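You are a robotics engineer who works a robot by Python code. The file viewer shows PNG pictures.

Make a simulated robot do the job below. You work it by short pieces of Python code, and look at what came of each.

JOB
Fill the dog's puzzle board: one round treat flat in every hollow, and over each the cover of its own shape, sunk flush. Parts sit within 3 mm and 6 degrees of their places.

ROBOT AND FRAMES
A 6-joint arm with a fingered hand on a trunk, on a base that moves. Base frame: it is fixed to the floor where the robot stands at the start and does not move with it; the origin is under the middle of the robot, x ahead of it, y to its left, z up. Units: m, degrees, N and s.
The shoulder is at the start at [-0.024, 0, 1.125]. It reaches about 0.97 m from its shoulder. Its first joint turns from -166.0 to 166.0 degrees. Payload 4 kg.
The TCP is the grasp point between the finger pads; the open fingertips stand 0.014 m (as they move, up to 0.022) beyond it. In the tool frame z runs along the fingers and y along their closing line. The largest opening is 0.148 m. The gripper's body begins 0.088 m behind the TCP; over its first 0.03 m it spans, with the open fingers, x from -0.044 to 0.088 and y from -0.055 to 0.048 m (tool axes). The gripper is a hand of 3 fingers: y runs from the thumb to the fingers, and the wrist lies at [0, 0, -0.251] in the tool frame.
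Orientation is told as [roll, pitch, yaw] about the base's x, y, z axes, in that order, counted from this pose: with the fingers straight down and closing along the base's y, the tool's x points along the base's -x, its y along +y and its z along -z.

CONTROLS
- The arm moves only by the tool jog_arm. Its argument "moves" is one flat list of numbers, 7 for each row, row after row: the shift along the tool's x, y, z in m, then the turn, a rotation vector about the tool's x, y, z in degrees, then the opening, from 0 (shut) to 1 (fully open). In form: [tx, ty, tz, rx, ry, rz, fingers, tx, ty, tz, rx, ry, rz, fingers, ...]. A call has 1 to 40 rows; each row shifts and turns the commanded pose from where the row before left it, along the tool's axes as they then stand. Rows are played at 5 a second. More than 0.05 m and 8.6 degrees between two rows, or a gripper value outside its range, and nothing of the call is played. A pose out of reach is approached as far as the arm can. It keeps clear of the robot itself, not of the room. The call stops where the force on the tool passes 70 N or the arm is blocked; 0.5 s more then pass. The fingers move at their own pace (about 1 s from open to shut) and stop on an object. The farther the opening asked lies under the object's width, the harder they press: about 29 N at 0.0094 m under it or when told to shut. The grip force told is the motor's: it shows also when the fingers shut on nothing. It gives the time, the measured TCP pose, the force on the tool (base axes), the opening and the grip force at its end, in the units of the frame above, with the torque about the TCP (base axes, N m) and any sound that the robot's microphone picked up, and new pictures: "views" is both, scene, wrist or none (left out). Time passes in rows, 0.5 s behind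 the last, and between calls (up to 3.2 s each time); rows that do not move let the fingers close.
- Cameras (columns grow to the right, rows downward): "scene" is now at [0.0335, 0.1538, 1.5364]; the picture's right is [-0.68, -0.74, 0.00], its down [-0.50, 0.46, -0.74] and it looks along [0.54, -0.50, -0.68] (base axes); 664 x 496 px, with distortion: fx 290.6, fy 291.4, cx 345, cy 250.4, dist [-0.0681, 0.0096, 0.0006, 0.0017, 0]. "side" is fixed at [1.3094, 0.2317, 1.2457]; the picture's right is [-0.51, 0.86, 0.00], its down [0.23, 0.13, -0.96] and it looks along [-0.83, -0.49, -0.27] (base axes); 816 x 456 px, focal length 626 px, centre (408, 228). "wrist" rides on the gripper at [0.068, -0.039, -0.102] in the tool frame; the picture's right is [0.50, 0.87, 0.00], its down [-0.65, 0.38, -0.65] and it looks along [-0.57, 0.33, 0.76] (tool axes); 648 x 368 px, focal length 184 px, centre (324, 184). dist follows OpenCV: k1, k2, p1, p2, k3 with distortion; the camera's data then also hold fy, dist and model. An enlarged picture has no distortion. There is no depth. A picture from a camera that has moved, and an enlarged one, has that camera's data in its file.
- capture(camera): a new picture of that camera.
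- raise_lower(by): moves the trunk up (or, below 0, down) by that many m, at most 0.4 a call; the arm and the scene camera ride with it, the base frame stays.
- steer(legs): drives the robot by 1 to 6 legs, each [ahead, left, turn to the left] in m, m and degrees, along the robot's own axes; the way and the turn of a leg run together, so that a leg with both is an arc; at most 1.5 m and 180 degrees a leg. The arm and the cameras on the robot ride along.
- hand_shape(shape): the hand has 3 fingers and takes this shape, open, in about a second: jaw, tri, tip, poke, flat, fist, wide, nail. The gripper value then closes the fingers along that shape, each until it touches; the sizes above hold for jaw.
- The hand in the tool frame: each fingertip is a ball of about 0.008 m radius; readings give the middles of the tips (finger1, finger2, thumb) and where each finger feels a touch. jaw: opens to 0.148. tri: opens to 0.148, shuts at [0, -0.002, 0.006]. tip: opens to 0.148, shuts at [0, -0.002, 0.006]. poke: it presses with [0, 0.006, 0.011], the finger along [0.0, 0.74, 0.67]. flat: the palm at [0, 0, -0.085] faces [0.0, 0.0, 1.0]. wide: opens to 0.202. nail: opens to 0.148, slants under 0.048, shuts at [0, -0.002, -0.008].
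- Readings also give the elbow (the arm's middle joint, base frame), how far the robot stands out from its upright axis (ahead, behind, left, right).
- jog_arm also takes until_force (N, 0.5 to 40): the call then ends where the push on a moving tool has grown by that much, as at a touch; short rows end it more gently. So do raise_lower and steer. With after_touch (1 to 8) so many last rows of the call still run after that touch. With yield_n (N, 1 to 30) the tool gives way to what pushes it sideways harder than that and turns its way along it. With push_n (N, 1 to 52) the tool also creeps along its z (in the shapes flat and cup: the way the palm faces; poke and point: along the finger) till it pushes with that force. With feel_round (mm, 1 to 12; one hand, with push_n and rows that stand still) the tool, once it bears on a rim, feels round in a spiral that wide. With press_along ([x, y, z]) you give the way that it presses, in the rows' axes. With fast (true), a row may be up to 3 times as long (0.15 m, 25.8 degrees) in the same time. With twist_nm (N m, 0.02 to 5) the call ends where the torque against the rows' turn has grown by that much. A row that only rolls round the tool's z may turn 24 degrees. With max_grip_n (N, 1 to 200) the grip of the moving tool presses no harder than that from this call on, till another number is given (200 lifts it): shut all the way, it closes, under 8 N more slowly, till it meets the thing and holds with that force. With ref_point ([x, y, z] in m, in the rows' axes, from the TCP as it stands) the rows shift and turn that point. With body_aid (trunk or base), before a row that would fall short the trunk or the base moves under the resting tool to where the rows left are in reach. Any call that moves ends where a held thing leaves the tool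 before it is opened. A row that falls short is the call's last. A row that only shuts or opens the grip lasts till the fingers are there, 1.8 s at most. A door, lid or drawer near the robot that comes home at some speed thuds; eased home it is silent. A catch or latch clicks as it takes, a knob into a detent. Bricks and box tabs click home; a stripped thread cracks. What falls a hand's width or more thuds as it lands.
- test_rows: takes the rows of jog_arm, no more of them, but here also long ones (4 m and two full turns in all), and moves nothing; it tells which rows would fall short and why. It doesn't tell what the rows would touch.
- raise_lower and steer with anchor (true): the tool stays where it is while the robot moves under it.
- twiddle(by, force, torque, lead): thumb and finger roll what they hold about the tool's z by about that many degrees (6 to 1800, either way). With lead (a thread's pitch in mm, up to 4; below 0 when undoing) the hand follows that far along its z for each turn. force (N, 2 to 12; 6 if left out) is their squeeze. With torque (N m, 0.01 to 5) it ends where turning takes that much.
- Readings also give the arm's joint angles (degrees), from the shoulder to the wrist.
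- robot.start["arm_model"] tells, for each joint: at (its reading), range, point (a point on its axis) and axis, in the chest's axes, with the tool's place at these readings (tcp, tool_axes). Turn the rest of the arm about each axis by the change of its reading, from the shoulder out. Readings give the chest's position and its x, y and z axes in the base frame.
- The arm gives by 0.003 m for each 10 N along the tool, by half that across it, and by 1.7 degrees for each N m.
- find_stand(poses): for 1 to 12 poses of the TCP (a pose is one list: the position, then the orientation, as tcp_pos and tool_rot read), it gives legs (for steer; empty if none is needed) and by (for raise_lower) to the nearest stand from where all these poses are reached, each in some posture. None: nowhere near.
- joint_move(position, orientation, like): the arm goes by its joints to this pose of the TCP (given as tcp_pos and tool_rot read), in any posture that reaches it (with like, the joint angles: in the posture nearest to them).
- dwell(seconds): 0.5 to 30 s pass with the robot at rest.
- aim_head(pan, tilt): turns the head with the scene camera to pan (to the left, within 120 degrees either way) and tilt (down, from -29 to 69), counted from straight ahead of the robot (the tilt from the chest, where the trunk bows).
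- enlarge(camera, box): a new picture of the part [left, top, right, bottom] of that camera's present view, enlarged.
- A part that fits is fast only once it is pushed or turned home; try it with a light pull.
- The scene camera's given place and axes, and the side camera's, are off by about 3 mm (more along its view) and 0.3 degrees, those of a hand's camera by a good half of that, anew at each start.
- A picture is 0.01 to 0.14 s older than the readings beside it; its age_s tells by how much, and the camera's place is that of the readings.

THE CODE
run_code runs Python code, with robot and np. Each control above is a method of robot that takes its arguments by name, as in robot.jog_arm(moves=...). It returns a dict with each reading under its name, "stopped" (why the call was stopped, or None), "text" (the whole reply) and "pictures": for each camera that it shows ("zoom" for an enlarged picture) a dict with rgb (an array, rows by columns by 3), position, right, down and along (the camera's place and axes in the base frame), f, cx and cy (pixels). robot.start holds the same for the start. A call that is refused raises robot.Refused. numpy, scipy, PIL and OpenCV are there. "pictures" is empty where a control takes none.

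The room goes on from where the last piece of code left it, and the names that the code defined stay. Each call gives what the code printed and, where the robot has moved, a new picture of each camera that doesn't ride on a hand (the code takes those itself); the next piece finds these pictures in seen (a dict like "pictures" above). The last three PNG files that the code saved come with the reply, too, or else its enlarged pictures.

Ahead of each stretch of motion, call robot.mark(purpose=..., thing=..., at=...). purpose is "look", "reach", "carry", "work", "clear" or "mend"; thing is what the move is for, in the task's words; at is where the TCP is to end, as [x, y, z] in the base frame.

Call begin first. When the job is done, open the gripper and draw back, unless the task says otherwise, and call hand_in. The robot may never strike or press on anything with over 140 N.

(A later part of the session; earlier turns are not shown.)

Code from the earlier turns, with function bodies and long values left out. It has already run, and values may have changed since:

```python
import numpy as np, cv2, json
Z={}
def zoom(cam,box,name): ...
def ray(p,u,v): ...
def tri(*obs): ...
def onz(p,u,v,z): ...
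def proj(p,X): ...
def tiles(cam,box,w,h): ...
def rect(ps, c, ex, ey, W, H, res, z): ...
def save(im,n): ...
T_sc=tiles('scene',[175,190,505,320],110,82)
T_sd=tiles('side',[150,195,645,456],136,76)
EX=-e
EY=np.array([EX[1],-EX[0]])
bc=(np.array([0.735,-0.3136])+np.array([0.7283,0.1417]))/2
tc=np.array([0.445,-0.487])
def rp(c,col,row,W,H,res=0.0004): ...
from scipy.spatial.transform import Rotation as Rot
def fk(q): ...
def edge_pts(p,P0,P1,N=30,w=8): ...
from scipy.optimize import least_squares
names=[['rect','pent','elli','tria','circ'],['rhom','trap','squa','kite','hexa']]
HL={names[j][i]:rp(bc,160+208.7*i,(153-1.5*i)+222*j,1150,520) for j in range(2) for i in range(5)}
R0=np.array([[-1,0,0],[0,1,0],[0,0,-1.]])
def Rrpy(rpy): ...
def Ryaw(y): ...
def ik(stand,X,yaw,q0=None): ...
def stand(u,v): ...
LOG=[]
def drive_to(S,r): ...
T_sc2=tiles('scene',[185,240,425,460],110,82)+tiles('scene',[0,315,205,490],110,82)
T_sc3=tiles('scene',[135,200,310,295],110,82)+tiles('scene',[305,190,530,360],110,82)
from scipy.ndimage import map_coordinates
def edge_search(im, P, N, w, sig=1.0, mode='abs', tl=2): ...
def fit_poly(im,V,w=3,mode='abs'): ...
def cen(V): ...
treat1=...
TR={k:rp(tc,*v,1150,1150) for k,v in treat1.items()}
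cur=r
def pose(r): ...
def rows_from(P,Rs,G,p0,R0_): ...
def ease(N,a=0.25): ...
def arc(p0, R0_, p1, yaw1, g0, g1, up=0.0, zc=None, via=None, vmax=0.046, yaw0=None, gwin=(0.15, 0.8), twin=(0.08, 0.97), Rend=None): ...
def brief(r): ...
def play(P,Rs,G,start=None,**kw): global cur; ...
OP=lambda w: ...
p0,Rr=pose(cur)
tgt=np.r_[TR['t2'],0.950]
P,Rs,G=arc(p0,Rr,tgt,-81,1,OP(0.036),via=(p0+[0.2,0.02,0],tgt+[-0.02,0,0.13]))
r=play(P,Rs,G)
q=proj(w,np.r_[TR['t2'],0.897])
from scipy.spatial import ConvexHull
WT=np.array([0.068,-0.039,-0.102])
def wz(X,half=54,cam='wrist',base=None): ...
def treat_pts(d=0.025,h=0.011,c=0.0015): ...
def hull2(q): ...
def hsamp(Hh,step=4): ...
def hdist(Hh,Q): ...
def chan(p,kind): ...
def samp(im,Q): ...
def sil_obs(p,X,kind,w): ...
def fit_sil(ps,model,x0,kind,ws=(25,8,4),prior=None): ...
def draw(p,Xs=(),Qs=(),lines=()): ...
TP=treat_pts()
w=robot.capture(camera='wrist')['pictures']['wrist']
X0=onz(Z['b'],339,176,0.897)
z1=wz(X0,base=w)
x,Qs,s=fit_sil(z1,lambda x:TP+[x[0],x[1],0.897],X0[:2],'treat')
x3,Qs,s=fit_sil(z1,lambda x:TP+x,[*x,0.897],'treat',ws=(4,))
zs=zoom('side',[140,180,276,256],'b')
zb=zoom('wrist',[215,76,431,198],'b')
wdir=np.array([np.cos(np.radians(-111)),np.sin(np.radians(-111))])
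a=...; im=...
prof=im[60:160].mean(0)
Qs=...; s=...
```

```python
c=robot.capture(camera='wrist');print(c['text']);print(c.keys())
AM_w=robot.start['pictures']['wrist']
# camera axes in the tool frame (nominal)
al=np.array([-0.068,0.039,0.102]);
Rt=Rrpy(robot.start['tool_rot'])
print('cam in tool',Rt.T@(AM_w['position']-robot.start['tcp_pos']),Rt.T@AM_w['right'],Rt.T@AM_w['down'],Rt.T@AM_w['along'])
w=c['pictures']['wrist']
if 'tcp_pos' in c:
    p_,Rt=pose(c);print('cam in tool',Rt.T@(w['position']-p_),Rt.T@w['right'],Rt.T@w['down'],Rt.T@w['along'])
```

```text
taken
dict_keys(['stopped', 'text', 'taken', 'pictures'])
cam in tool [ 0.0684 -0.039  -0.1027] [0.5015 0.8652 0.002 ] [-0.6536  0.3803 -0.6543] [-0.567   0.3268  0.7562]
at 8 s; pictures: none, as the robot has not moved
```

```python
WT=np.array([0.0683,-0.0392,-0.1026])
_r=np.array([0.5015,0.8652,0]);_r/=np.linalg.norm(_r);_a=np.array([-0.567,0.3287,0.7553]);_a-=_r*(_a@_r);_a/=np.linalg.norm(_a)
WR=np.stack([_r,np.cross(_a,_r),_a],1)
def camR(p):
    U,_,Vt=np.linalg.svd(np.stack([p['right'],p['down'],p['along']],1));return U@Vt
def tool_of(p):
    R=camR(p)@WR.T;return np.array(p['position'])-R@WT,R
def rpy(R): return Rot.from_matrix(R@R0.T).as_euler('xyz',degrees=True)
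def look():
    w=robot.capture(camera='wrist')['pictures']['wrist'];return w,tool_of(w)
def line(p0,R0_,p1,R1,g0,g1,N,lat=0.6,a=0.3):
    # descent with the sideways correction done in the first part
    s=ease(N,a) if a>0 else np.arange(1,N+1)/N;w=np.clip(s/lat,0,1);p1=np.array(p1,float)
    P=np.c_[p0[:2]+w[:,None]*(p1-p0)[:2],p0[2]+s*(p1[2]-p0[2])]
    rv=Rot.from_matrix(R0_.T@R1).as_rotvec()
    return P,[R0_@Rot.from_rotvec(rv*k).as_matrix() for k in w],g0+(g1-g0)*w
w,(p0,Rr)=look();print(p0,rpy(Rr))
WOBS=[('t2',z1),('t2wide',zb)]
GC=np.array([0,-0.0015,0])
c2=x-0.0007*w['right'][:2]-0.0015*wdir
R1=Ryaw(-81);tgt=np.r_[c2,0.897]-R1@GC;print(tgt)
P,Rs,G=line(p0,Rr,tgt,R1,OP(0.036),OP(0.0328),11,lat=0.5,a=0)
r=play(P,Rs,G,start=(p0,Rr),until_force=2.5,views='wrist');print(r['text'])
w=r['pictures']['wrist'];p_,Rt=pose(r);print('cam in tool',Rt.T@(w['position']-p_),rpy(tool_of(w)[1]))
w,(p0,Rr)=look();print(p0,rpy(Rr))
z2=wz([*x,0.897],half=81,base=w);save(z2['rgb'],'a');zoom('side',[150,205,250,261],'b')
```

```text
[ 0.4773 -0.7061  0.9501] [  0.1043   0.1825 -80.9431]
[ 0.4807 -0.701   0.897 ]
{'t': 10.8, 'stopped': "stopped in row 11: the force on the tool changed by as much as was asked; the commanded pose now lies on the row's line, as far along as the tool got", 'tcp_pos': [0.4806, -0.7001, 0.9004], 'tool_rot': [0.1, 0.0, -80.8], 'wrist_force': [-0.1, 0.2, -0.7], 'opening': 0.0327, 'finger_force': 0.1} tips [[0.0211, 0.0119, 0.0059], [-0.022, 0.0119, 0.0056], [0.0001, -0.0249, 0.006]] q [23.8, 44.3, 0.0, 75.9, 4.0, 52.7, -55.2] chest [0.0049, -0.267, 1.1299]
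   extra {'touch': [[0.0225, 0.0087, 0.0159], None, None], "joints allow a turn about the tool's z of": [220.0, -110.0], 'stopped in row 11': "the force on the tool changed by as much as was asked; the commanded pose now lies on the row's line, as far along as the tool got"}
   err mm [-0.1  0.9  3.4] rows 11
t: 10.8
tcp_pos: [0.4806, -0.7001, 0.9004]
tool_rot: [0.1, 0.0, -80.8]
wrist_force: [-0.1, 0.2, -0.7]
wrist_torque: [0.03, 0.0, 0.01]
opening: 0.0327
finger_force: 0.1
shape: jaw
fingertips: [[0.0211, 0.0119, 0.0059], [-0.022, 0.0119, 0.0056], [0.0001, -0.0249, 0.006]]
touch: [[0.0225, 0.0087, 0.0159], -, -]
joint angles: [23.8, 44.3, 0.0, 75.9, 4.0, 52.7, -55.2]
elbow: [0.2693, -0.4887, 1.3306]
joints allow a turn about the tool's z of: [220.0, -110.0]
trunk travel left (down, up): [-0.275, 0.042]
robot x, y, heading: [0.056, -0.2879, -20.0]
stands out: [0.6, 0.278, 0.347, 0.299]
chest position: [0.0049, -0.267, 1.1299]
chest axes: [[0.9319, -0.3378, -0.1322], [0.3408, 0.9401, 0.0], [0.1243, -0.045, 0.9912]]
head pan, tilt: [-11.9, 54.0]
stopped in row 11: the force on the tool changed by as much as was asked; the commanded pose now lies on the row's line, as far along as the tool got
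cam in tool [ 0.0677 -0.0394 -0.1035] [  0.1949   0.0876 -80.9892]
[ 0.4804 -0.7007  0.9012] [  0.1949   0.0876 -80.9892]
at 11 s; pictures: scene, side, a.png, b.png
```

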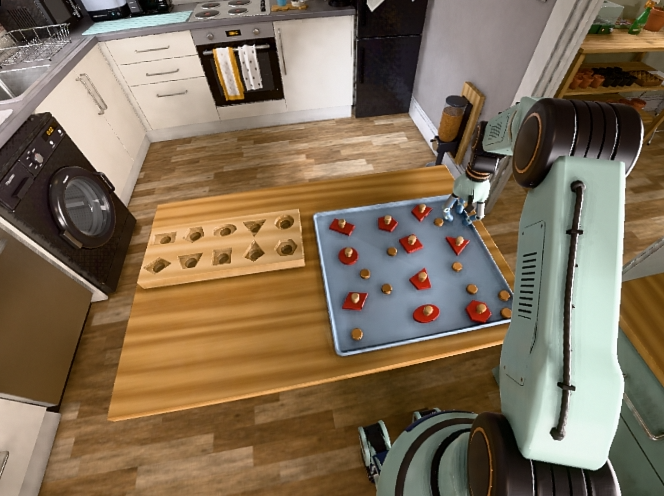

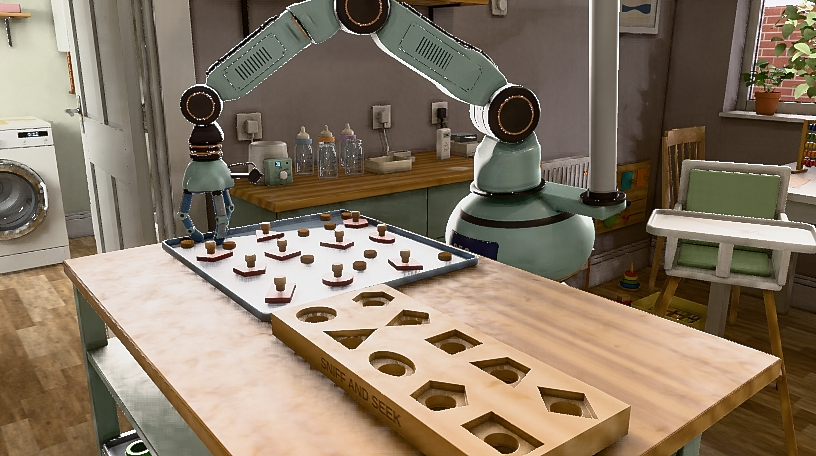

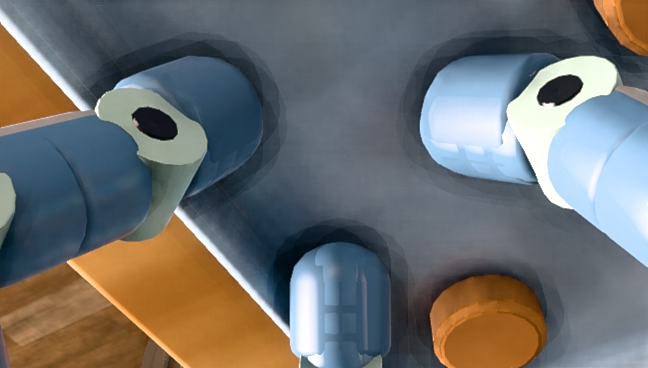

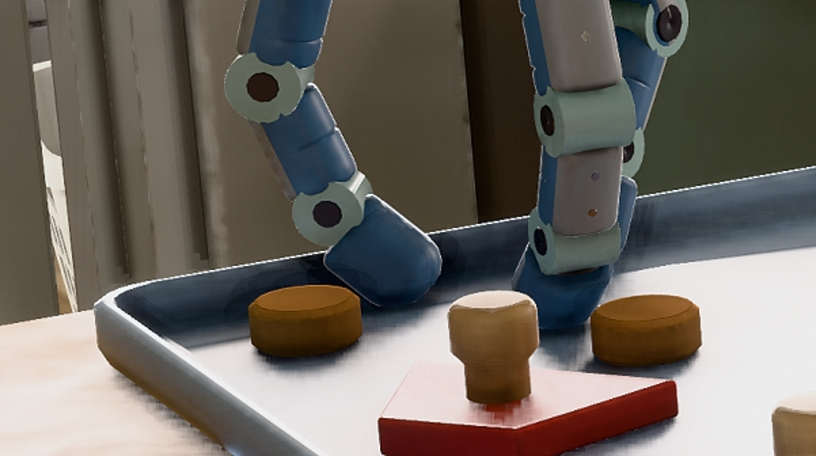

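```python
def ball(c,r_=0.008):
    u=np.random.RandomState(0).randn(3000,3);return np.array(c)+r_*u/np.linalg.norm(u,axis=1)[:,None]
tips=[p0+Rr@np.array(t) for t in cur['fingertips']]
print(np.array(tips),[np.linalg.norm(t[:2]-x) for t in tips])
save(draw(z2,[ball(t) for t in tips]+[TP+[*x,0.897]]),'a')
save(draw(Z['b'],[ball(t) for t in tips]+[TP+[*x,0.897]]),'b')
save(cv2.resize(w['rgb'],None,fx=2,fy=2),'c')
print(onz(seen['scene'],439,221,0.897))
```

```text
[[ 0.4889 -0.678   0.8954]
 [ 0.4956 -0.7206  0.8956]
 [ 0.4558 -0.7045  0.8951]] [np.float64(0.026040058136372064), np.float64(0.02469138454675719), np.float64(0.023464584802595976)]
[ 0.4951 -0.6429  0.897 ]
at 11 s; pictures: a.png, b.png, c.png
```

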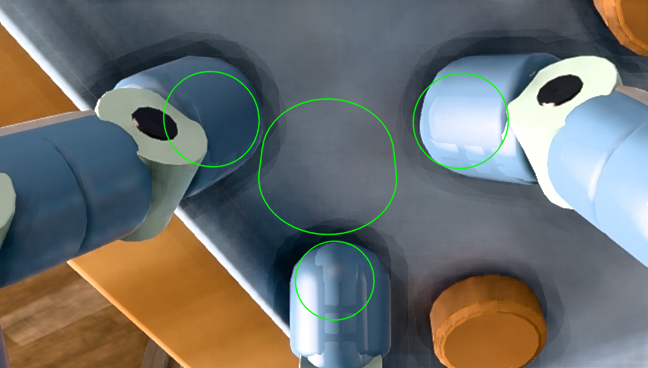

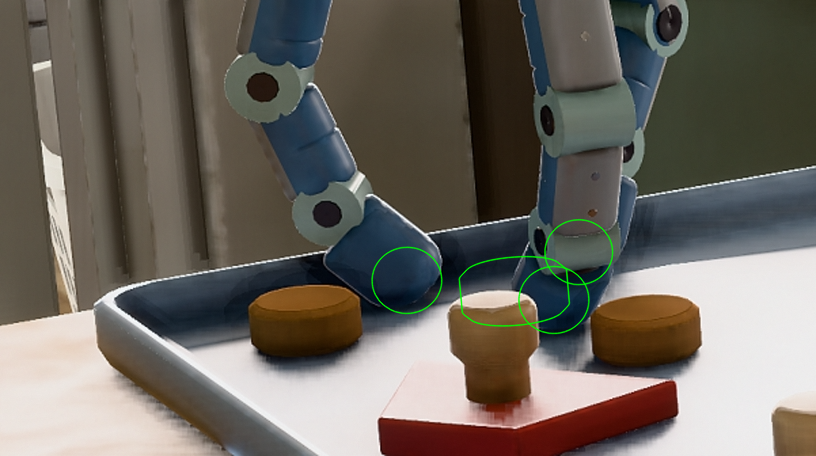

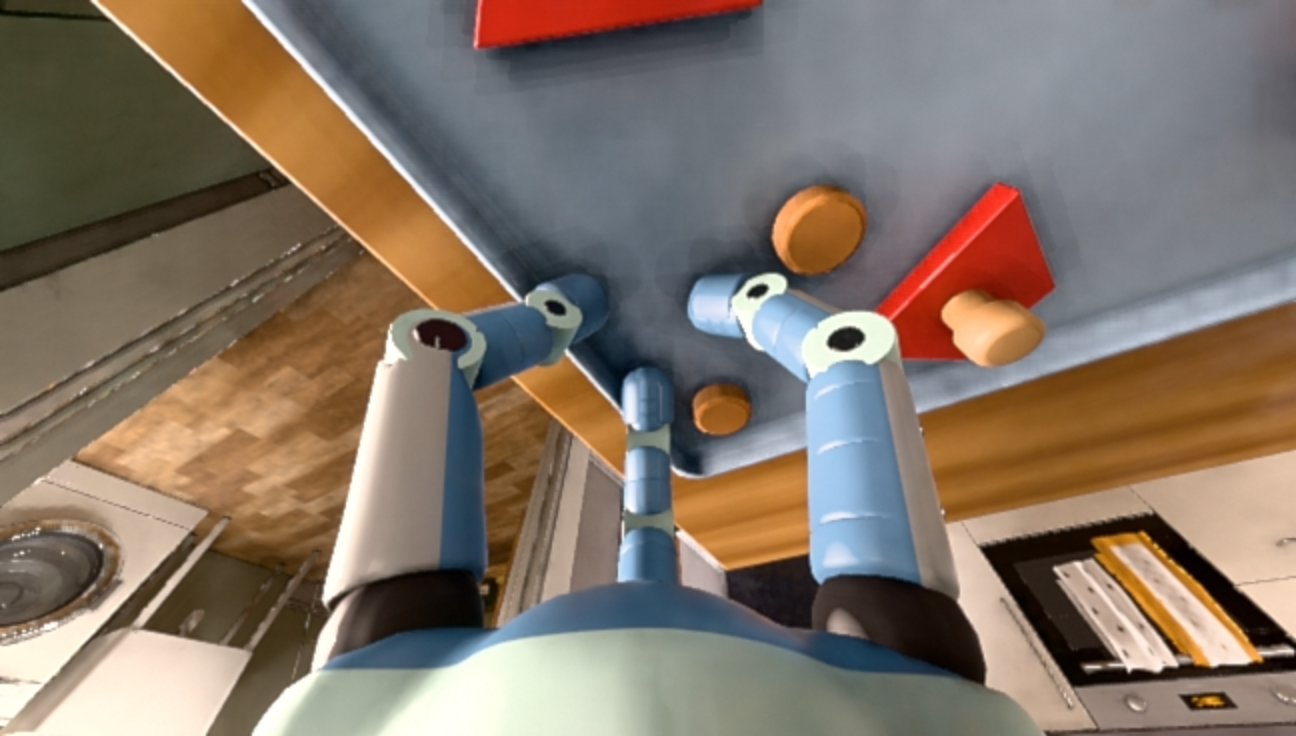

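```python
def find_treat(X0,w=None,z=0.897,half=54,ws=(25,8,4)):
    zz=wz([X0[0],X0[1],z],half=half,base=w)
    x,Qs,s=fit_sil(zz,lambda x:TP+[x[0],x[1],z],X0[:2],'treat',ws=ws)
    x3,Qs,s3=fit_sil(zz,lambda x:TP+x,[*x,z],'treat',ws=(4,))
    print('treat',x,'sd',np.round(np.std(s.fun),2),'n',len(s.fun),'free z',x3,np.round(np.std(s3.fun),2))
    return x,zz,draw(zz,[TP+x3],Qs)
X0=onz(w,409.5,115,0.893);xt,zz,im=find_treat(X0,w);WOBS.append(('t2b',zz))
xt1,zz1,im1=find_treat(TR['t1']+[0.003,0.003],w);WOBS.append(('t1',zz1));print(TR['t1'])
TR['t2']=xt
R1=Ryaw(-81);tgt=np.r_[xt,0.928]-R1@GC
robot.mark(purpose='mend',thing='treat that slid away in the tray',at=[*tgt[:2],0.901])
P,Rs,G=arc(p0,Rr,tgt,-81,OP(0.0328),OP(0.046),up=0.016,zc=0.94,vmax=0.02,gwin=(0.4,0.41))
print(np.round(P,4),G)
r=play(P,Rs,G,start=(p0,Rr))
w,(p0,Rr)=look();print(p0,rpy(Rr))
xt2,zz,im2=find_treat(xt,w);WOBS.append(('t2b',zz))
save(np.vstack([im,im1]),'a');save(im2,'b')
```

```text
treat [ 0.4982 -0.6395] sd 0.59 n 285 free z [ 0.4985 -0.6394  0.8965] 0.54
treat [ 0.5339 -0.7135] sd 0.46 n 170 free z [ 0.5342 -0.7137  0.8966] 0.47
[ 0.5299 -0.7161]
[[ 0.4804 -0.7007  0.9101]
 [ 0.4819 -0.6961  0.9268]
 [ 0.4869 -0.68    0.9341]
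 [ 0.4924 -0.6624  0.936 ]
 [ 0.4978 -0.6452  0.9335]
 [ 0.4997 -0.6392  0.928 ]] [0.2216 0.2216 0.3108 0.3108 0.3108 0.3108]
{'t': 12.5, 'stopped': None, 'tcp_pos': [0.4992, -0.639, 0.9278], 'tool_rot': [-0.2, -0.4, -80.9], 'wrist_force': [-0.3, 0.1, 0.0], 'opening': 0.0442, 'finger_force': 0.1} tips [[0.0269, 0.0153, 0.0066], [-0.0256, 0.0158, 0.0064], [-0.0005, -0.0312, 0.0058]] q [18.0, 38.1, 0.0, 82.8, 2.5, 51.8, -48.4] chest [0.0049, -0.267, 1.1299]
   extra {"joints allow a turn about the tool's z of": [220.0, -120.0]}
   err mm [-0.5  0.2 -0.2] rows 6
[ 0.4972 -0.6387  0.9265] [ -0.3566  -0.2439 -81.1396]
treat [ 0.4957 -0.6384] sd 1.19 n 157 free z [ 0.4966 -0.6393  0.8944] 0.33
at 13 s; pictures: scene, side, a.png, b.png
```

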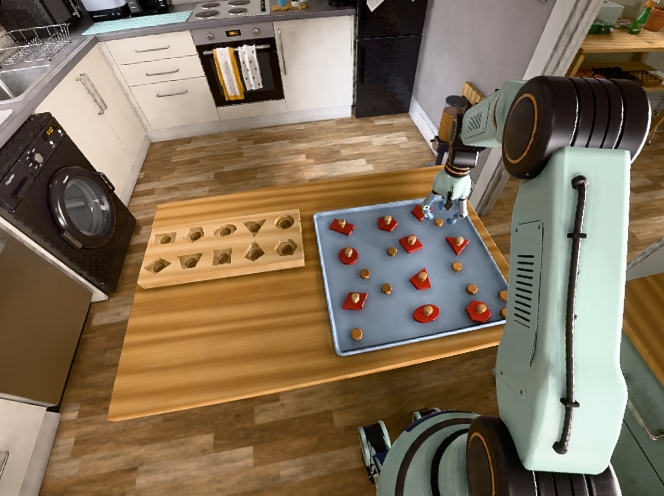

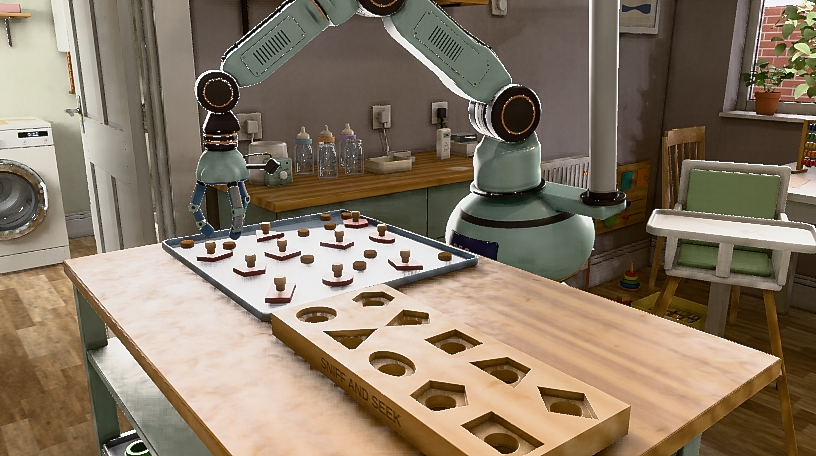

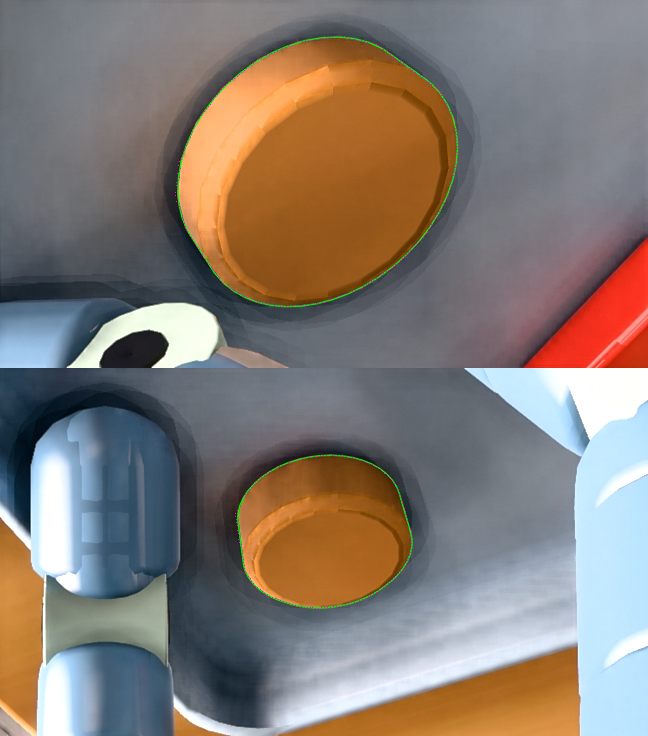

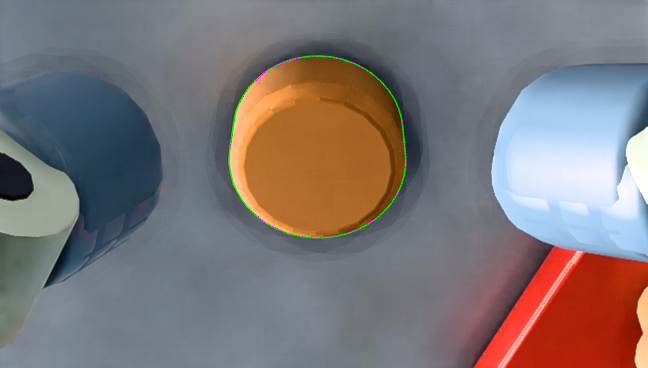

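```python
def find_treat(X0,w=None,z=0.8955,half=54,ws=(25,8,4)):
    zz=wz([X0[0],X0[1],z],half=half,base=w)
    x,Qs,s=fit_sil(zz,lambda x:TP+[x[0],x[1],z],X0[:2],'treat',ws=ws)
    x3,Qs,s3=fit_sil(zz,lambda x:TP+x,[*x,z],'treat',ws=(5,3))
    print('treat',x,'sd',np.round(np.std(s.fun),2),'n',len(s3.fun),'free z',x3,np.round(np.std(s3.fun),2))
    return x3,zz,draw(zz,[TP+x3],Qs)
X=np.array([0.4966,-0.6393,0.8944])
R1=Ryaw(-81);tgt=X+[0,0,0.0015]-R1@GC
P,Rs,G=line(p0,Rr,tgt,R1,OP(0.046),OP(0.046),8,lat=0.4,a=0)
r=play(P,Rs,G,start=(p0,Rr),until_force=2.0)
w,(p0,Rr)=look();print(p0,rpy(Rr))
X,zz,im=find_treat(X,w);print('treat in tool',Rr.T@(X-p0));WOBS.append(('t2b',zz))
save(wz(X,half=81,base=w)['rgb'],'a');zoom('side',[170,205,270,261],'b')
```

```text
{'t': 14.8, 'stopped': "stopped in row 8: the force on the tool changed by as much as was asked; the commanded pose now lies on the row's line, as far along as the tool got", 'tcp_pos': [0.4995, -0.6373, 0.8996], 'tool_rot': [0.1, 0.1, -80.9], 'wrist_force': [0.9, -0.6, 0.3], 'opening': 0.045, 'finger_force': 0.1} tips [[0.0269, 0.0153, 0.0066], [-0.0266, 0.0147, 0.006], [-0.0005, -0.0312, 0.0058]] q [18.1, 40.7, 0.0, 82.9, 3.3, 49.3, -49.1] chest [0.0048, -0.2669, 1.1299]
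   extra {"joints allow a turn about the tool's z of": [220.0, -120.0], 'stopped in row 8': "the force on the tool changed by as much as was asked; the commanded pose now lies on the row's line, as far along as the tool got"}
   err mm [1.4 1.8 3.7] rows 8
[ 0.4995 -0.6387  0.9006] [  0.0433   0.1167 -81.0064]
treat [ 0.4976 -0.6398] sd 0.39 n 198 free z [ 0.4975 -0.6398  0.8956] 0.39
treat in tool [-0.0007 -0.0022  0.005 ]
at 15 s; pictures: scene, side, a.png, b.png
```

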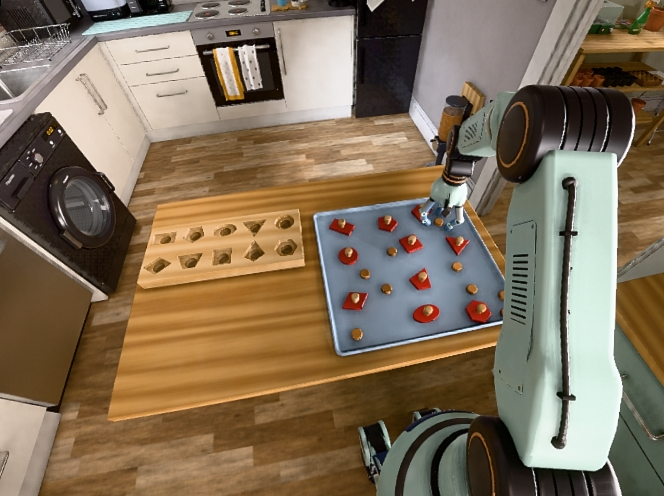

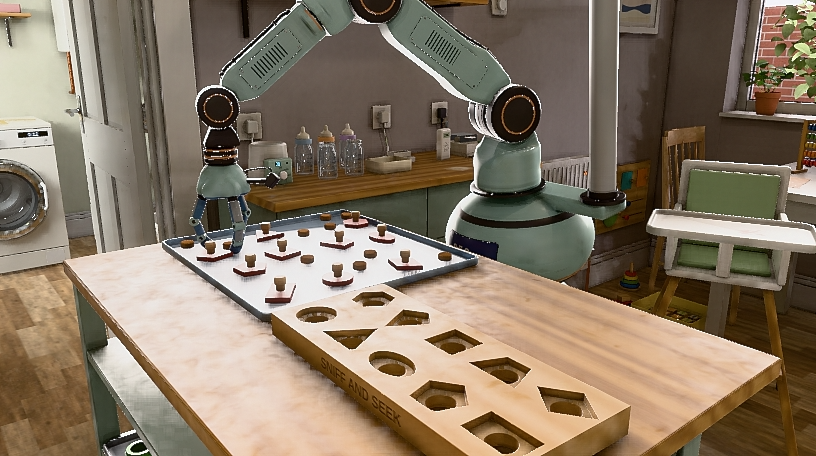

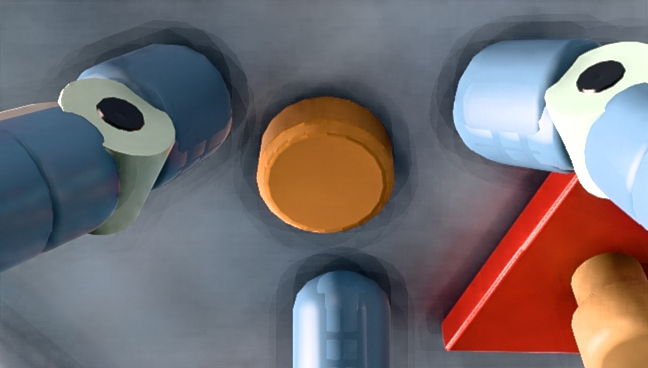

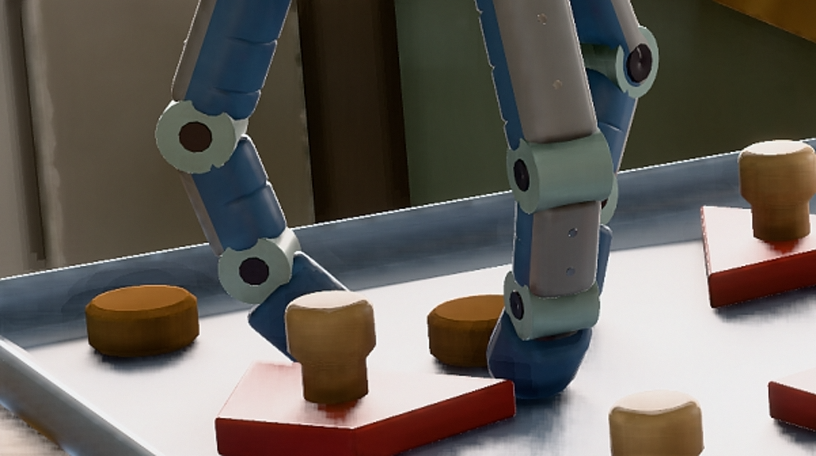

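```python
robot.mark(purpose='reach',thing='treat',at=[float(v) for v in p0])
r=robot.jog_arm(moves=[0,0,0,0,0,0,0.0],max_grip_n=6,push_n=2);cur=r;LOG.append(r);brief(r)
w,(p0,Rr)=look();print(p0,rpy(Rr))
zz=wz(X,half=54,base=w);save(zz['rgb'],'a');zoom('side',[180,215,270,265],'b')
X,zz,im=find_treat(X,w);print('treat in tool',Rr.T@(X-p0));save(im,'c')
```

```text
{'t': 16.4, 'stopped': None, 'tcp_pos': [0.4995, -0.6374, 0.8995], 'tool_rot': [0.1, 0.1, -80.9], 'wrist_force': [-0.2, 0.5, 0.5], 'opening': 0.0207, 'finger_force': 5.9} tips [[0.015, 0.0085, 0.0056], [-0.0163, 0.0091, 0.0056], [-0.0004, -0.018, 0.0062]] q [18.1, 40.7, 0.0, 82.9, 3.3, 49.3, -49.1] chest [0.0049, -0.267, 1.1299]
   extra {'touch': [[0.0098, 0.0047, 0.0061], [-0.0128, 0.0065, 0.006], [0.0008, -0.0124, 0.0063]], "joints allow a turn about the tool's z of": [220.0, -120.0]}
[ 0.4995 -0.6388  0.9005] [  0.0188   0.1069 -81.0107]
treat [ 0.5011 -0.6403] sd 0.75 n 126 free z [ 0.5014 -0.6406  0.8949] 0.69
treat in tool [-0.0021  0.0016  0.0056]
at 16 s; pictures: scene, side, a.png, b.png, c.png
```

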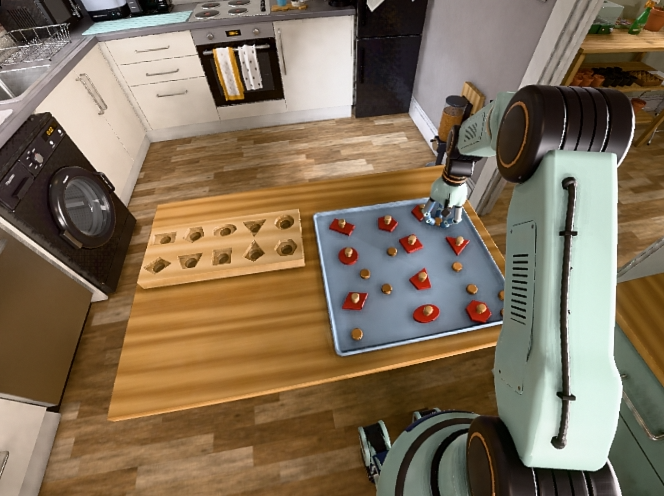

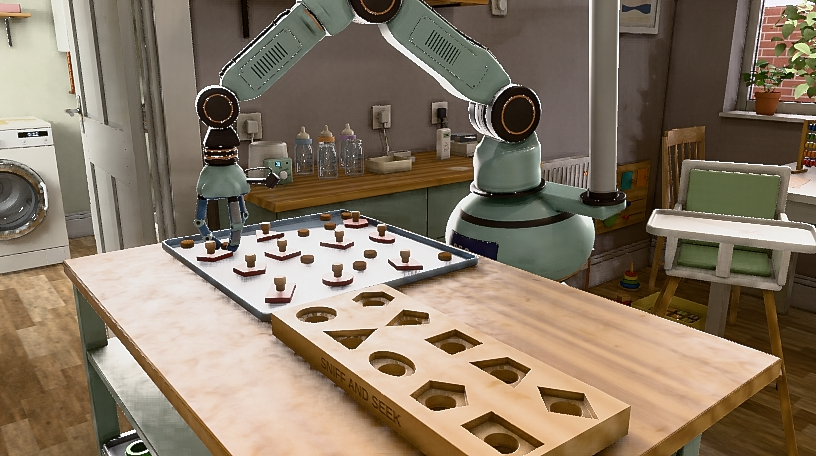

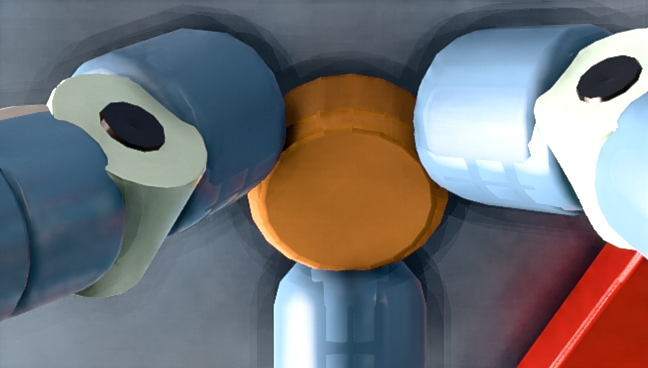

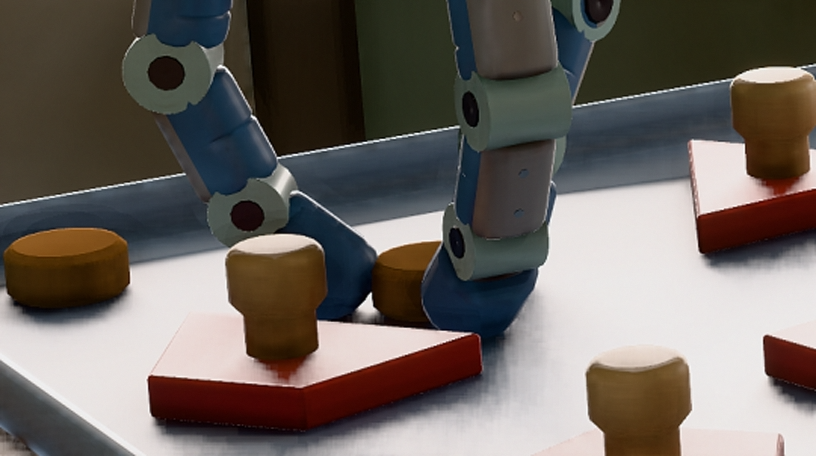

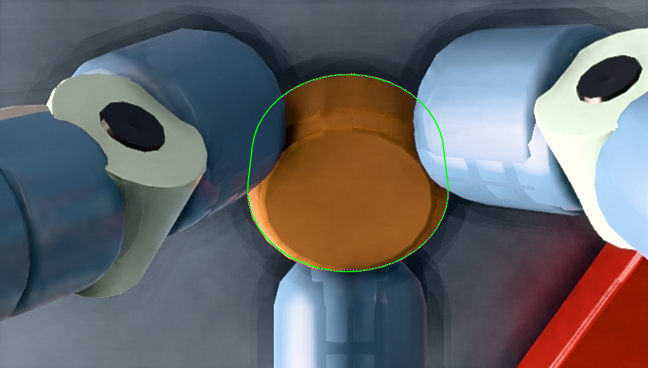

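```python
INH=[('treat',zz,cur['fingertips'])]
ang=np.radians(0.35);BX=np.cos(ang)*EX+np.sin(ang)*(-EY)   # board x (to the right), board y (away)
BY=np.array([-BX[1],BX[0]]);print(BX,BY,-EY)
bcen=rp(bc,580.3,259.6,1150,520)+[0.002,0.002]
BP=np.array([*bcen,0.915,np.degrees(np.arctan2(BX[1],BX[0]))])
CELL={names[j][i]:np.array([(i-2)*0.0836,0.0446*(1-2*j)]) for j in range(2) for i in range(5)}
def b2w(Q,BP_=None):
    b=BP if BP_ is None else BP_;Q=np.atleast_2d(Q)
    if Q.shape[1]==2: Q=np.c_[Q,np.zeros(len(Q))]
    return Q@Rot.from_euler('z',b[3],degrees=True).as_matrix().T+b[:3]
h=b2w(CELL['circ'])[0];print(h,HL['circ'])
robot.mark(purpose='carry',thing='treat',at=[h[0],h[1],0.928])
P,Rs,G=arc(p0,Rr,[h[0],h[1],0.950],-81,0,0,up=0.012,zc=0.985)
print(np.round(P,3))
r=play(P,Rs,G,start=(p0,Rr))
w,(p0,Rr)=look();print(p0,rpy(Rr))
save(cv2.resize(w['rgb'],None,fx=2,fy=2),'a')
zz=wz(p0+[0,0,-0.02],half=81,base=w);save(zz['rgb'],'b')
```

```text
[-0.3743 -0.9273] [ 0.9273 -0.3743] [ 0.925 -0.38 ]
[ 0.7118 -0.2577  0.915 ] [ 0.7097 -0.2585]
[[ 0.499 -0.639  0.911]
 [ 0.507 -0.626  0.934]
 [ 0.525 -0.593  0.95 ]
 [ 0.546 -0.555  0.959]
 [ 0.568 -0.517  0.966]
 [ 0.589 -0.478  0.97 ]
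 [ 0.61  -0.44   0.972]
 [ 0.632 -0.401  0.973]
 [ 0.654 -0.362  0.972]
 [ 0.675 -0.324  0.97 ]
 [ 0.695 -0.288  0.965]
 [ 0.708 -0.264  0.957]
 [ 0.712 -0.258  0.95 ]]
{'t': 19.4, 'stopped': None, 'tcp_pos': [0.7081, -0.2563, 0.9486], 'tool_rot': [0.0, 0.1, -80.9], 'wrist_force': [0.7, 0.0, -0.6], 'opening': 0.0201, 'finger_force': 5.8} tips [[0.0154, 0.0075, 0.0058], [-0.0163, 0.0091, 0.0056], [-0.0004, -0.018, 0.0062]] q [-22.2, 51.9, 0.0, 51.6, -3.0, 69.5, -5.9] chest [0.0049, -0.267, 1.1299]
   extra {'touch': [[0.0111, 0.0057, 0.0068], [-0.0122, 0.0063, 0.0052], [0.0004, -0.0123, 0.0063]], "joints allow a turn about the tool's z of": [170.0, -160.0]}
   err mm [-3.7  1.4 -1.4] rows 13
[ 0.7093 -0.2567  0.9488] [ -0.0728   0.2125 -80.9797]
at 19 s; pictures: scene, side, a.png, b.png
```

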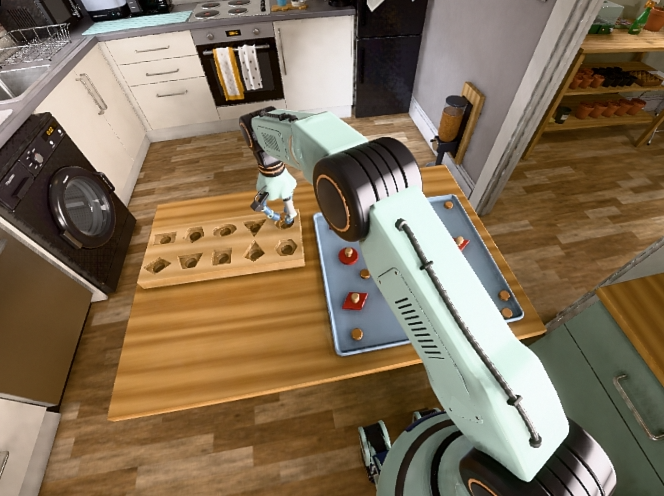

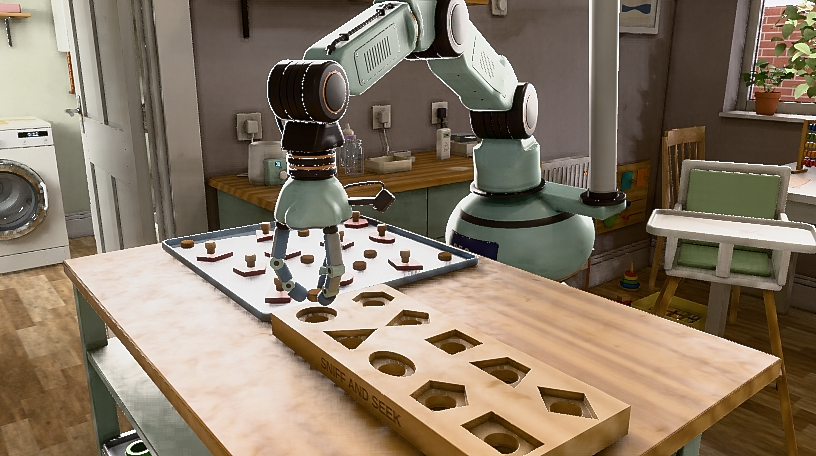

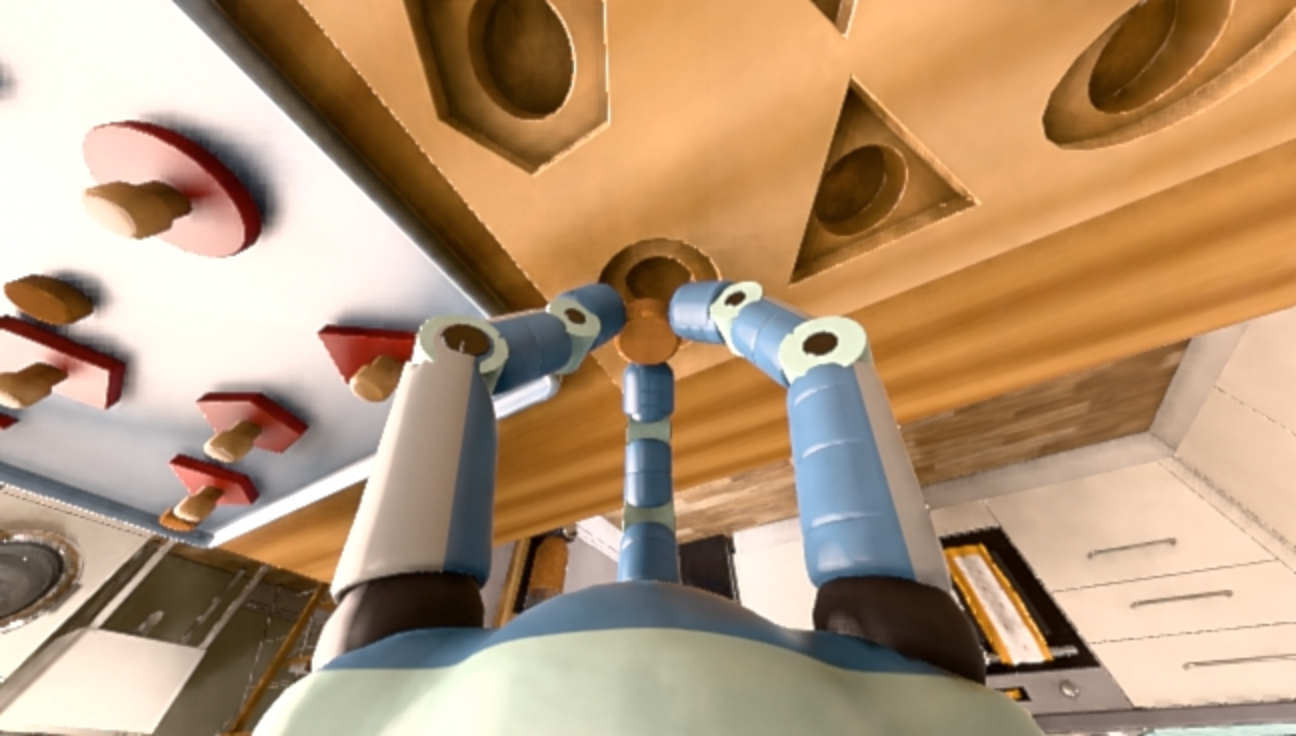

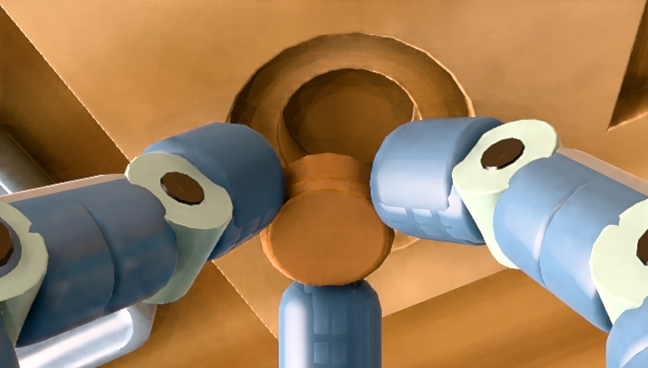

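```python
def reg(nn,R,a0): a=np.radians(a0)+np.arange(nn)*2*np.pi/nn;return R*np.c_[np.cos(a),np.sin(a)]
SP=dict(px=83.6,py=44.6,bl=208.8,bw=88.8,ra=32.8,rb=19.8,pR=31.3,ea=33.8,eb=21.4,tR=38.8,cR=27.0,ha=37.8,hb=27.4,z1=33.9,z2=17.5,z3=19.8,z4=24.0,sa=25.1,k1=41.0,k2=30.0,k3=29.2,k4=10.3,xR=30.4,pit=15.8,dep=9.5)
def shapes(s):
    return {'rect':np.array([[1,1],[-1,1],[-1,-1],[1,-1]])*[s['ra'],s['rb']],'pent':reg(5,s['pR'],-90),'elli':reg(24,1,0)*[s['ea'],s['eb']],'tria':reg(3,s['tR'],-90),'circ':reg(24,s['cR'],0),
     'rhom':reg(4,1,0)*[s['ha'],s['hb']],'trap':np.array([[s['z1'],s['z3']],[-s['z1'],s['z3']],[-s['z2'],-s['z4']],[s['z2'],-s['z4']]]),'squa':np.array([[1,1],[-1,1],[-1,-1],[1,-1]])*s['sa'],
     'kite':np.array([[0,s['k1']],[-s['k3'],-s['k4']],[0,-s['k2']],[s['k3'],-s['k4']]]),'hexa':reg(6,s['xR'],0)}
def cells(s): return {names[j][i]:np.array([(i-2)*s['px'],s['py']*(1-2*j)]) for j in range(2) for i in range(5)}
def psamp(V,m):
    A=V;B=np.roll(V,-1,0);t=(np.arange(m)+.5)/m if len(V)>8 else np.linspace(.1,.9,m)
    Pp=(A[:,None]+t[None,:,None]*(B-A)[:,None]).reshape(-1,2);T=np.repeat((B-A)/np.linalg.norm(B-A,axis=1)[:,None],m,0);return Pp,T
def bmodel(s):
    sh=shapes(s);ce=cells(s);Ps=[];Ts=[];L=[]
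    for k in sh:
        Pp,T=psamp(sh[k],3 if len(sh[k])>8 else 16);Ps.append(np.c_[Pp+ce[k],np.zeros(len(Pp))]);Ts.append(T);L+=[k]*len(Pp)
        Pp,T=psamp(reg(40,s['pit'],0),1);Ps.append(np.c_[Pp+ce[k],np.full(len(Pp),-s['dep'])]);Ts.append(T);L+=['p'+k]*len(Pp)
    Pp,T=psamp(np.array([[1,1],[-1,1],[-1,-1],[1,-1]])*[s['bl'],s['bw']],50);Ps.append(np.c_[Pp,np.zeros(len(Pp))]);Ts.append(T);L+=['board']*len(Pp)
    T=np.vstack(Ts);return np.vstack(Ps)/1000,np.c_[T,np.zeros(len(T))],np.array(L)
def pdist(V,Q):
    t=np.roll(V,-1,0)-V;t=t/np.linalg.norm(t,axis=1)[:,None];nn=np.stack([t[:,1],-t[:,0]],1);return (Q@nn.T-(V*nn).sum(1)).max(1)
# a view: tiles taken from one place.  pose (R,t): board -> camera
def pose_bc(p,b):
    Rc=camR(p);Rb=Rot.from_euler('z',b[3],degrees=True).as_matrix();return Rc.T@Rb,Rc.T@(np.array(b[:3])-p['position'])
def nproj(Rt,X): Y=X@Rt[0].T+Rt[1];return Y[:,:2]/Y[:,2:],Y[:,2]
def pert(Rt,d,about=None):
    R,t=Rt;dR=Rot.from_rotvec(d[3:6]).as_matrix();c=np.zeros(3) if about is None else about
    return dR@R,dR@(t-c)+c+d[:3]
def wood(p):
    if 'wood' not in p:
        I=cv2.GaussianBlur(p['rgb'].astype(np.float32),(0,0),1)+6
        m=((I[...,0]-I[...,2])/(I[...,0]+I[...,2])>0.035)&(I[...,0]>I[...,1]*1.02)&((I[...,0]-I[...,1])/(I[...,0]+I[...,1])<0.42)
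        p['wood']=cv2.erode(m.astype(np.uint8),np.ones((11,11),np.uint8)).astype(np.float32)
    return p['wood']
def board_obs(view,Rt,s,wmm,skip=()):
    X,T,L=bmodel(s);q,dz=nproj(Rt,X);q2,_=nproj(Rt,X+1e-4*T);t=q2-q;t/=np.linalg.norm(t,axis=1)[:,None];N=np.c_[t[:,1],-t[:,0]]
    vis=dz>0.03;C=-Rt[0].T@Rt[1];sh=shapes(s);ce=cells(s)
    for k in sh:
        m=L=='p'+k;Y=X[m]+(C-X[m])*((0-X[m][:,2])/(C[2]-X[m][:,2]))[:,None];vis[m]&=pdist(sh[k],Y[:,:2]*1000-ce[k])<-1.5
    for k in skip: vis&=L!=k
    for Hh in view.get('mask',[]): vis&=hdist(Hh,q)>0.012
    best=np.full(len(X),8.);bi=np.full(len(X),-1)
    for i,p in enumerate(view['tiles']):
        u=q*p['f']+[p['cx'],p['cy']];H,W=p['rgb'].shape[:2];sc=np.minimum(np.minimum(u[:,0],W-u[:,0]),np.minimum(u[:,1],H-u[:,1]));m=vis&(sc>best);best[m]=sc[m];bi[m]=i
    I=[];Qn=[];E=[]
    for i,p in enumerate(view['tiles']):
        m=np.where(bi==i)[0]
        if len(m)==0: continue
        u=q[m]*p['f']+[p['cx'],p['cy']];wp=float(np.clip(wmm*1e-3*p['f']/np.median(dz[m]),2.5,40))
        o,e,ok=edge_search(p['rgb'],u-.5,N[m],wp,sig=1.0,tl=2);U=u+o[:,None]*N[m]
        ok&=(e>3.5)&(samp(wood(p),U)>.5);I.append(m[ok]);Qn.append(((U-[p['cx'],p['cy']])/p['f'])[ok]);E.append(e[ok])
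    I=np.concatenate(I);return dict(i=I,q=np.vstack(Qn),N=N[I],w=np.minimum(np.concatenate(E)/12,1)*view['tiles'][0]['f'],L=L[I])
def bres(o,Rt,X): return ((nproj(Rt,X[o['i']])[0]-o['q'])*o['N']).sum(1)*o['w']
def fit_view(view,Rt,s,ws=(4,2,1,0.5),skip=(),tilt=0.003):
    X=bmodel(s)[0];Rt0=Rt;d=np.zeros(6)
    for wmm in ws:
        o=board_obs(view,pert(Rt0,d),s,wmm,skip)
        fs=max(0.7,0.2*wmm*1e-3*view['tiles'][0]['f']/np.median(nproj(Rt0,X[o['i']])[1]))
        def f(d):
            r_=bres(o,pert(Rt0,d),X);r_=np.sign(r_)*fs*np.sqrt(np.log1p((r_/fs)**2));return np.r_[r_,d[:3]/0.004*fs,d[3:]/tilt*fs]
        d=least_squares(f,d,x_scale=1e-3).x
    r_=bres(o,pert(Rt0,d),X);return pert(Rt0,d),o,d,r_
def wtiles(box=(110,0,540,200),ww=162,hh=92): return tiles('wrist',list(box),ww,hh)
def tmask(w,X):
    return hull2((proj(w,X)-[w['cx'],w['cy']])/w['f'])
INT=np.array([-0.0021,0.0016,0.0056])
VW=[dict(tiles=wtiles((130,0,648,215)),mask=[tmask(w,TP+p0+Rr@INT)],name='circ_hover',tool=(p0,Rr))]
VS=[dict(tiles=T_sc,name='sc1'),dict(tiles=T_sc2,name='sc2'),dict(tiles=T_sc3,name='sc3'),dict(tiles=T_sd,name='side')]
def bpose(view,Rt):
    p=view['tiles'][0];R=camR(p)@Rt[0];t=camR(p)@Rt[1]+p['position'];return t,Rot.from_matrix(R).as_euler('xyz',degrees=True)
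for v in VS+VW:
    Rt,o,d,r_=fit_view(v,pose_bc(v['tiles'][0],BP),SP,ws=(6,4,2,1,0.6),tilt=0.005);v['Rt']=Rt;v['o']=o
    print(v['name'],len(r_),np.round(np.median(abs(r_)),2),bpose(v,Rt),d)
def show_view(view,Rt,s,c,W=900,H=600,res=0.0003,z=0):
    p=view['tiles'][0];u,v=np.meshgrid((np.arange(W)-W/2+.5)*res+c[0],-(np.arange(H)-H/2+.5)*res+c[1]);q,dz=nproj(Rt,np.c_[u.ravel(),v.ravel(),np.full(u.size,z)])
    out=np.zeros((H,W,3),np.uint8);best=np.zeros((H,W))
    for p in view['tiles']:
        U=(q*p['f']+[p['cx'],p['cy']]).reshape(H,W,2).astype(np.float32);h_,w_=p['rgb'].shape[:2]
        sc=np.minimum(np.minimum(U[...,0],w_-U[...,0]),np.minimum(U[...,1],h_-U[...,1]))*(dz.reshape(H,W)>0);m=sc>best
        out[m]=cv2.remap(np.ascontiguousarray(p['rgb']),U[...,0]-.5,U[...,1]-.5,cv2.INTER_LINEAR)[m];best[m]=sc[m]
    X,T,L=bmodel(s);C=-Rt[0].T@Rt[1];Y=X+(C-X)*((z-X[:,2])/(C[2]-X[:,2]))[:,None]
    for y in Y: cv2.circle(out,(int(((y[0]-c[0])/res+W/2-.5)*16),int((-(y[1]-c[1])/res+H/2-.5)*16)),12,(0,255,255),-1,cv2.LINE_AA,4)
    return out
save(show_view(VW[0],VW[0]['Rt'],SP,(0.11,0.01),1100,850,0.0002),'a')
```

```text
sc1 1116 0.36 (array([ 0.7314, -0.0866,  0.9143]), array([  -0.1275,   -0.2666, -112.3057])) [-0.0055  0.0006 -0.0023 -0.0005  0.0076  0.    ]
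sc2 1032 0.52 (array([ 0.7298, -0.0872,  0.9139]), array([  -0.0729,   -0.3224, -112.3481])) [-0.0012  0.003  -0.0049  0.0027  0.0082  0.0006]
sc3 1205 0.37 (array([ 0.7323, -0.0872,  0.9141]), array([   0.0218,   -0.2837, -112.2381])) [-0.0036  0.0017 -0.0013  0.0012  0.0065  0.0008]
side 854 0.5 (array([ 0.7405, -0.0811,  0.9205]), array([  -0.0059,   -0.1259, -112.4217])) [-0.0042 -0.0016 -0.0102  0.0018  0.0071  0.0032]
circ_hover 318 0.8 (array([ 0.7358, -0.0831,  0.9161]), array([   0.2636,    0.2817, -112.1927])) [ 0.003  -0.0006 -0.001  -0.0017  0.0025  0.007 ]
at 19 s; pictures: a.png
```

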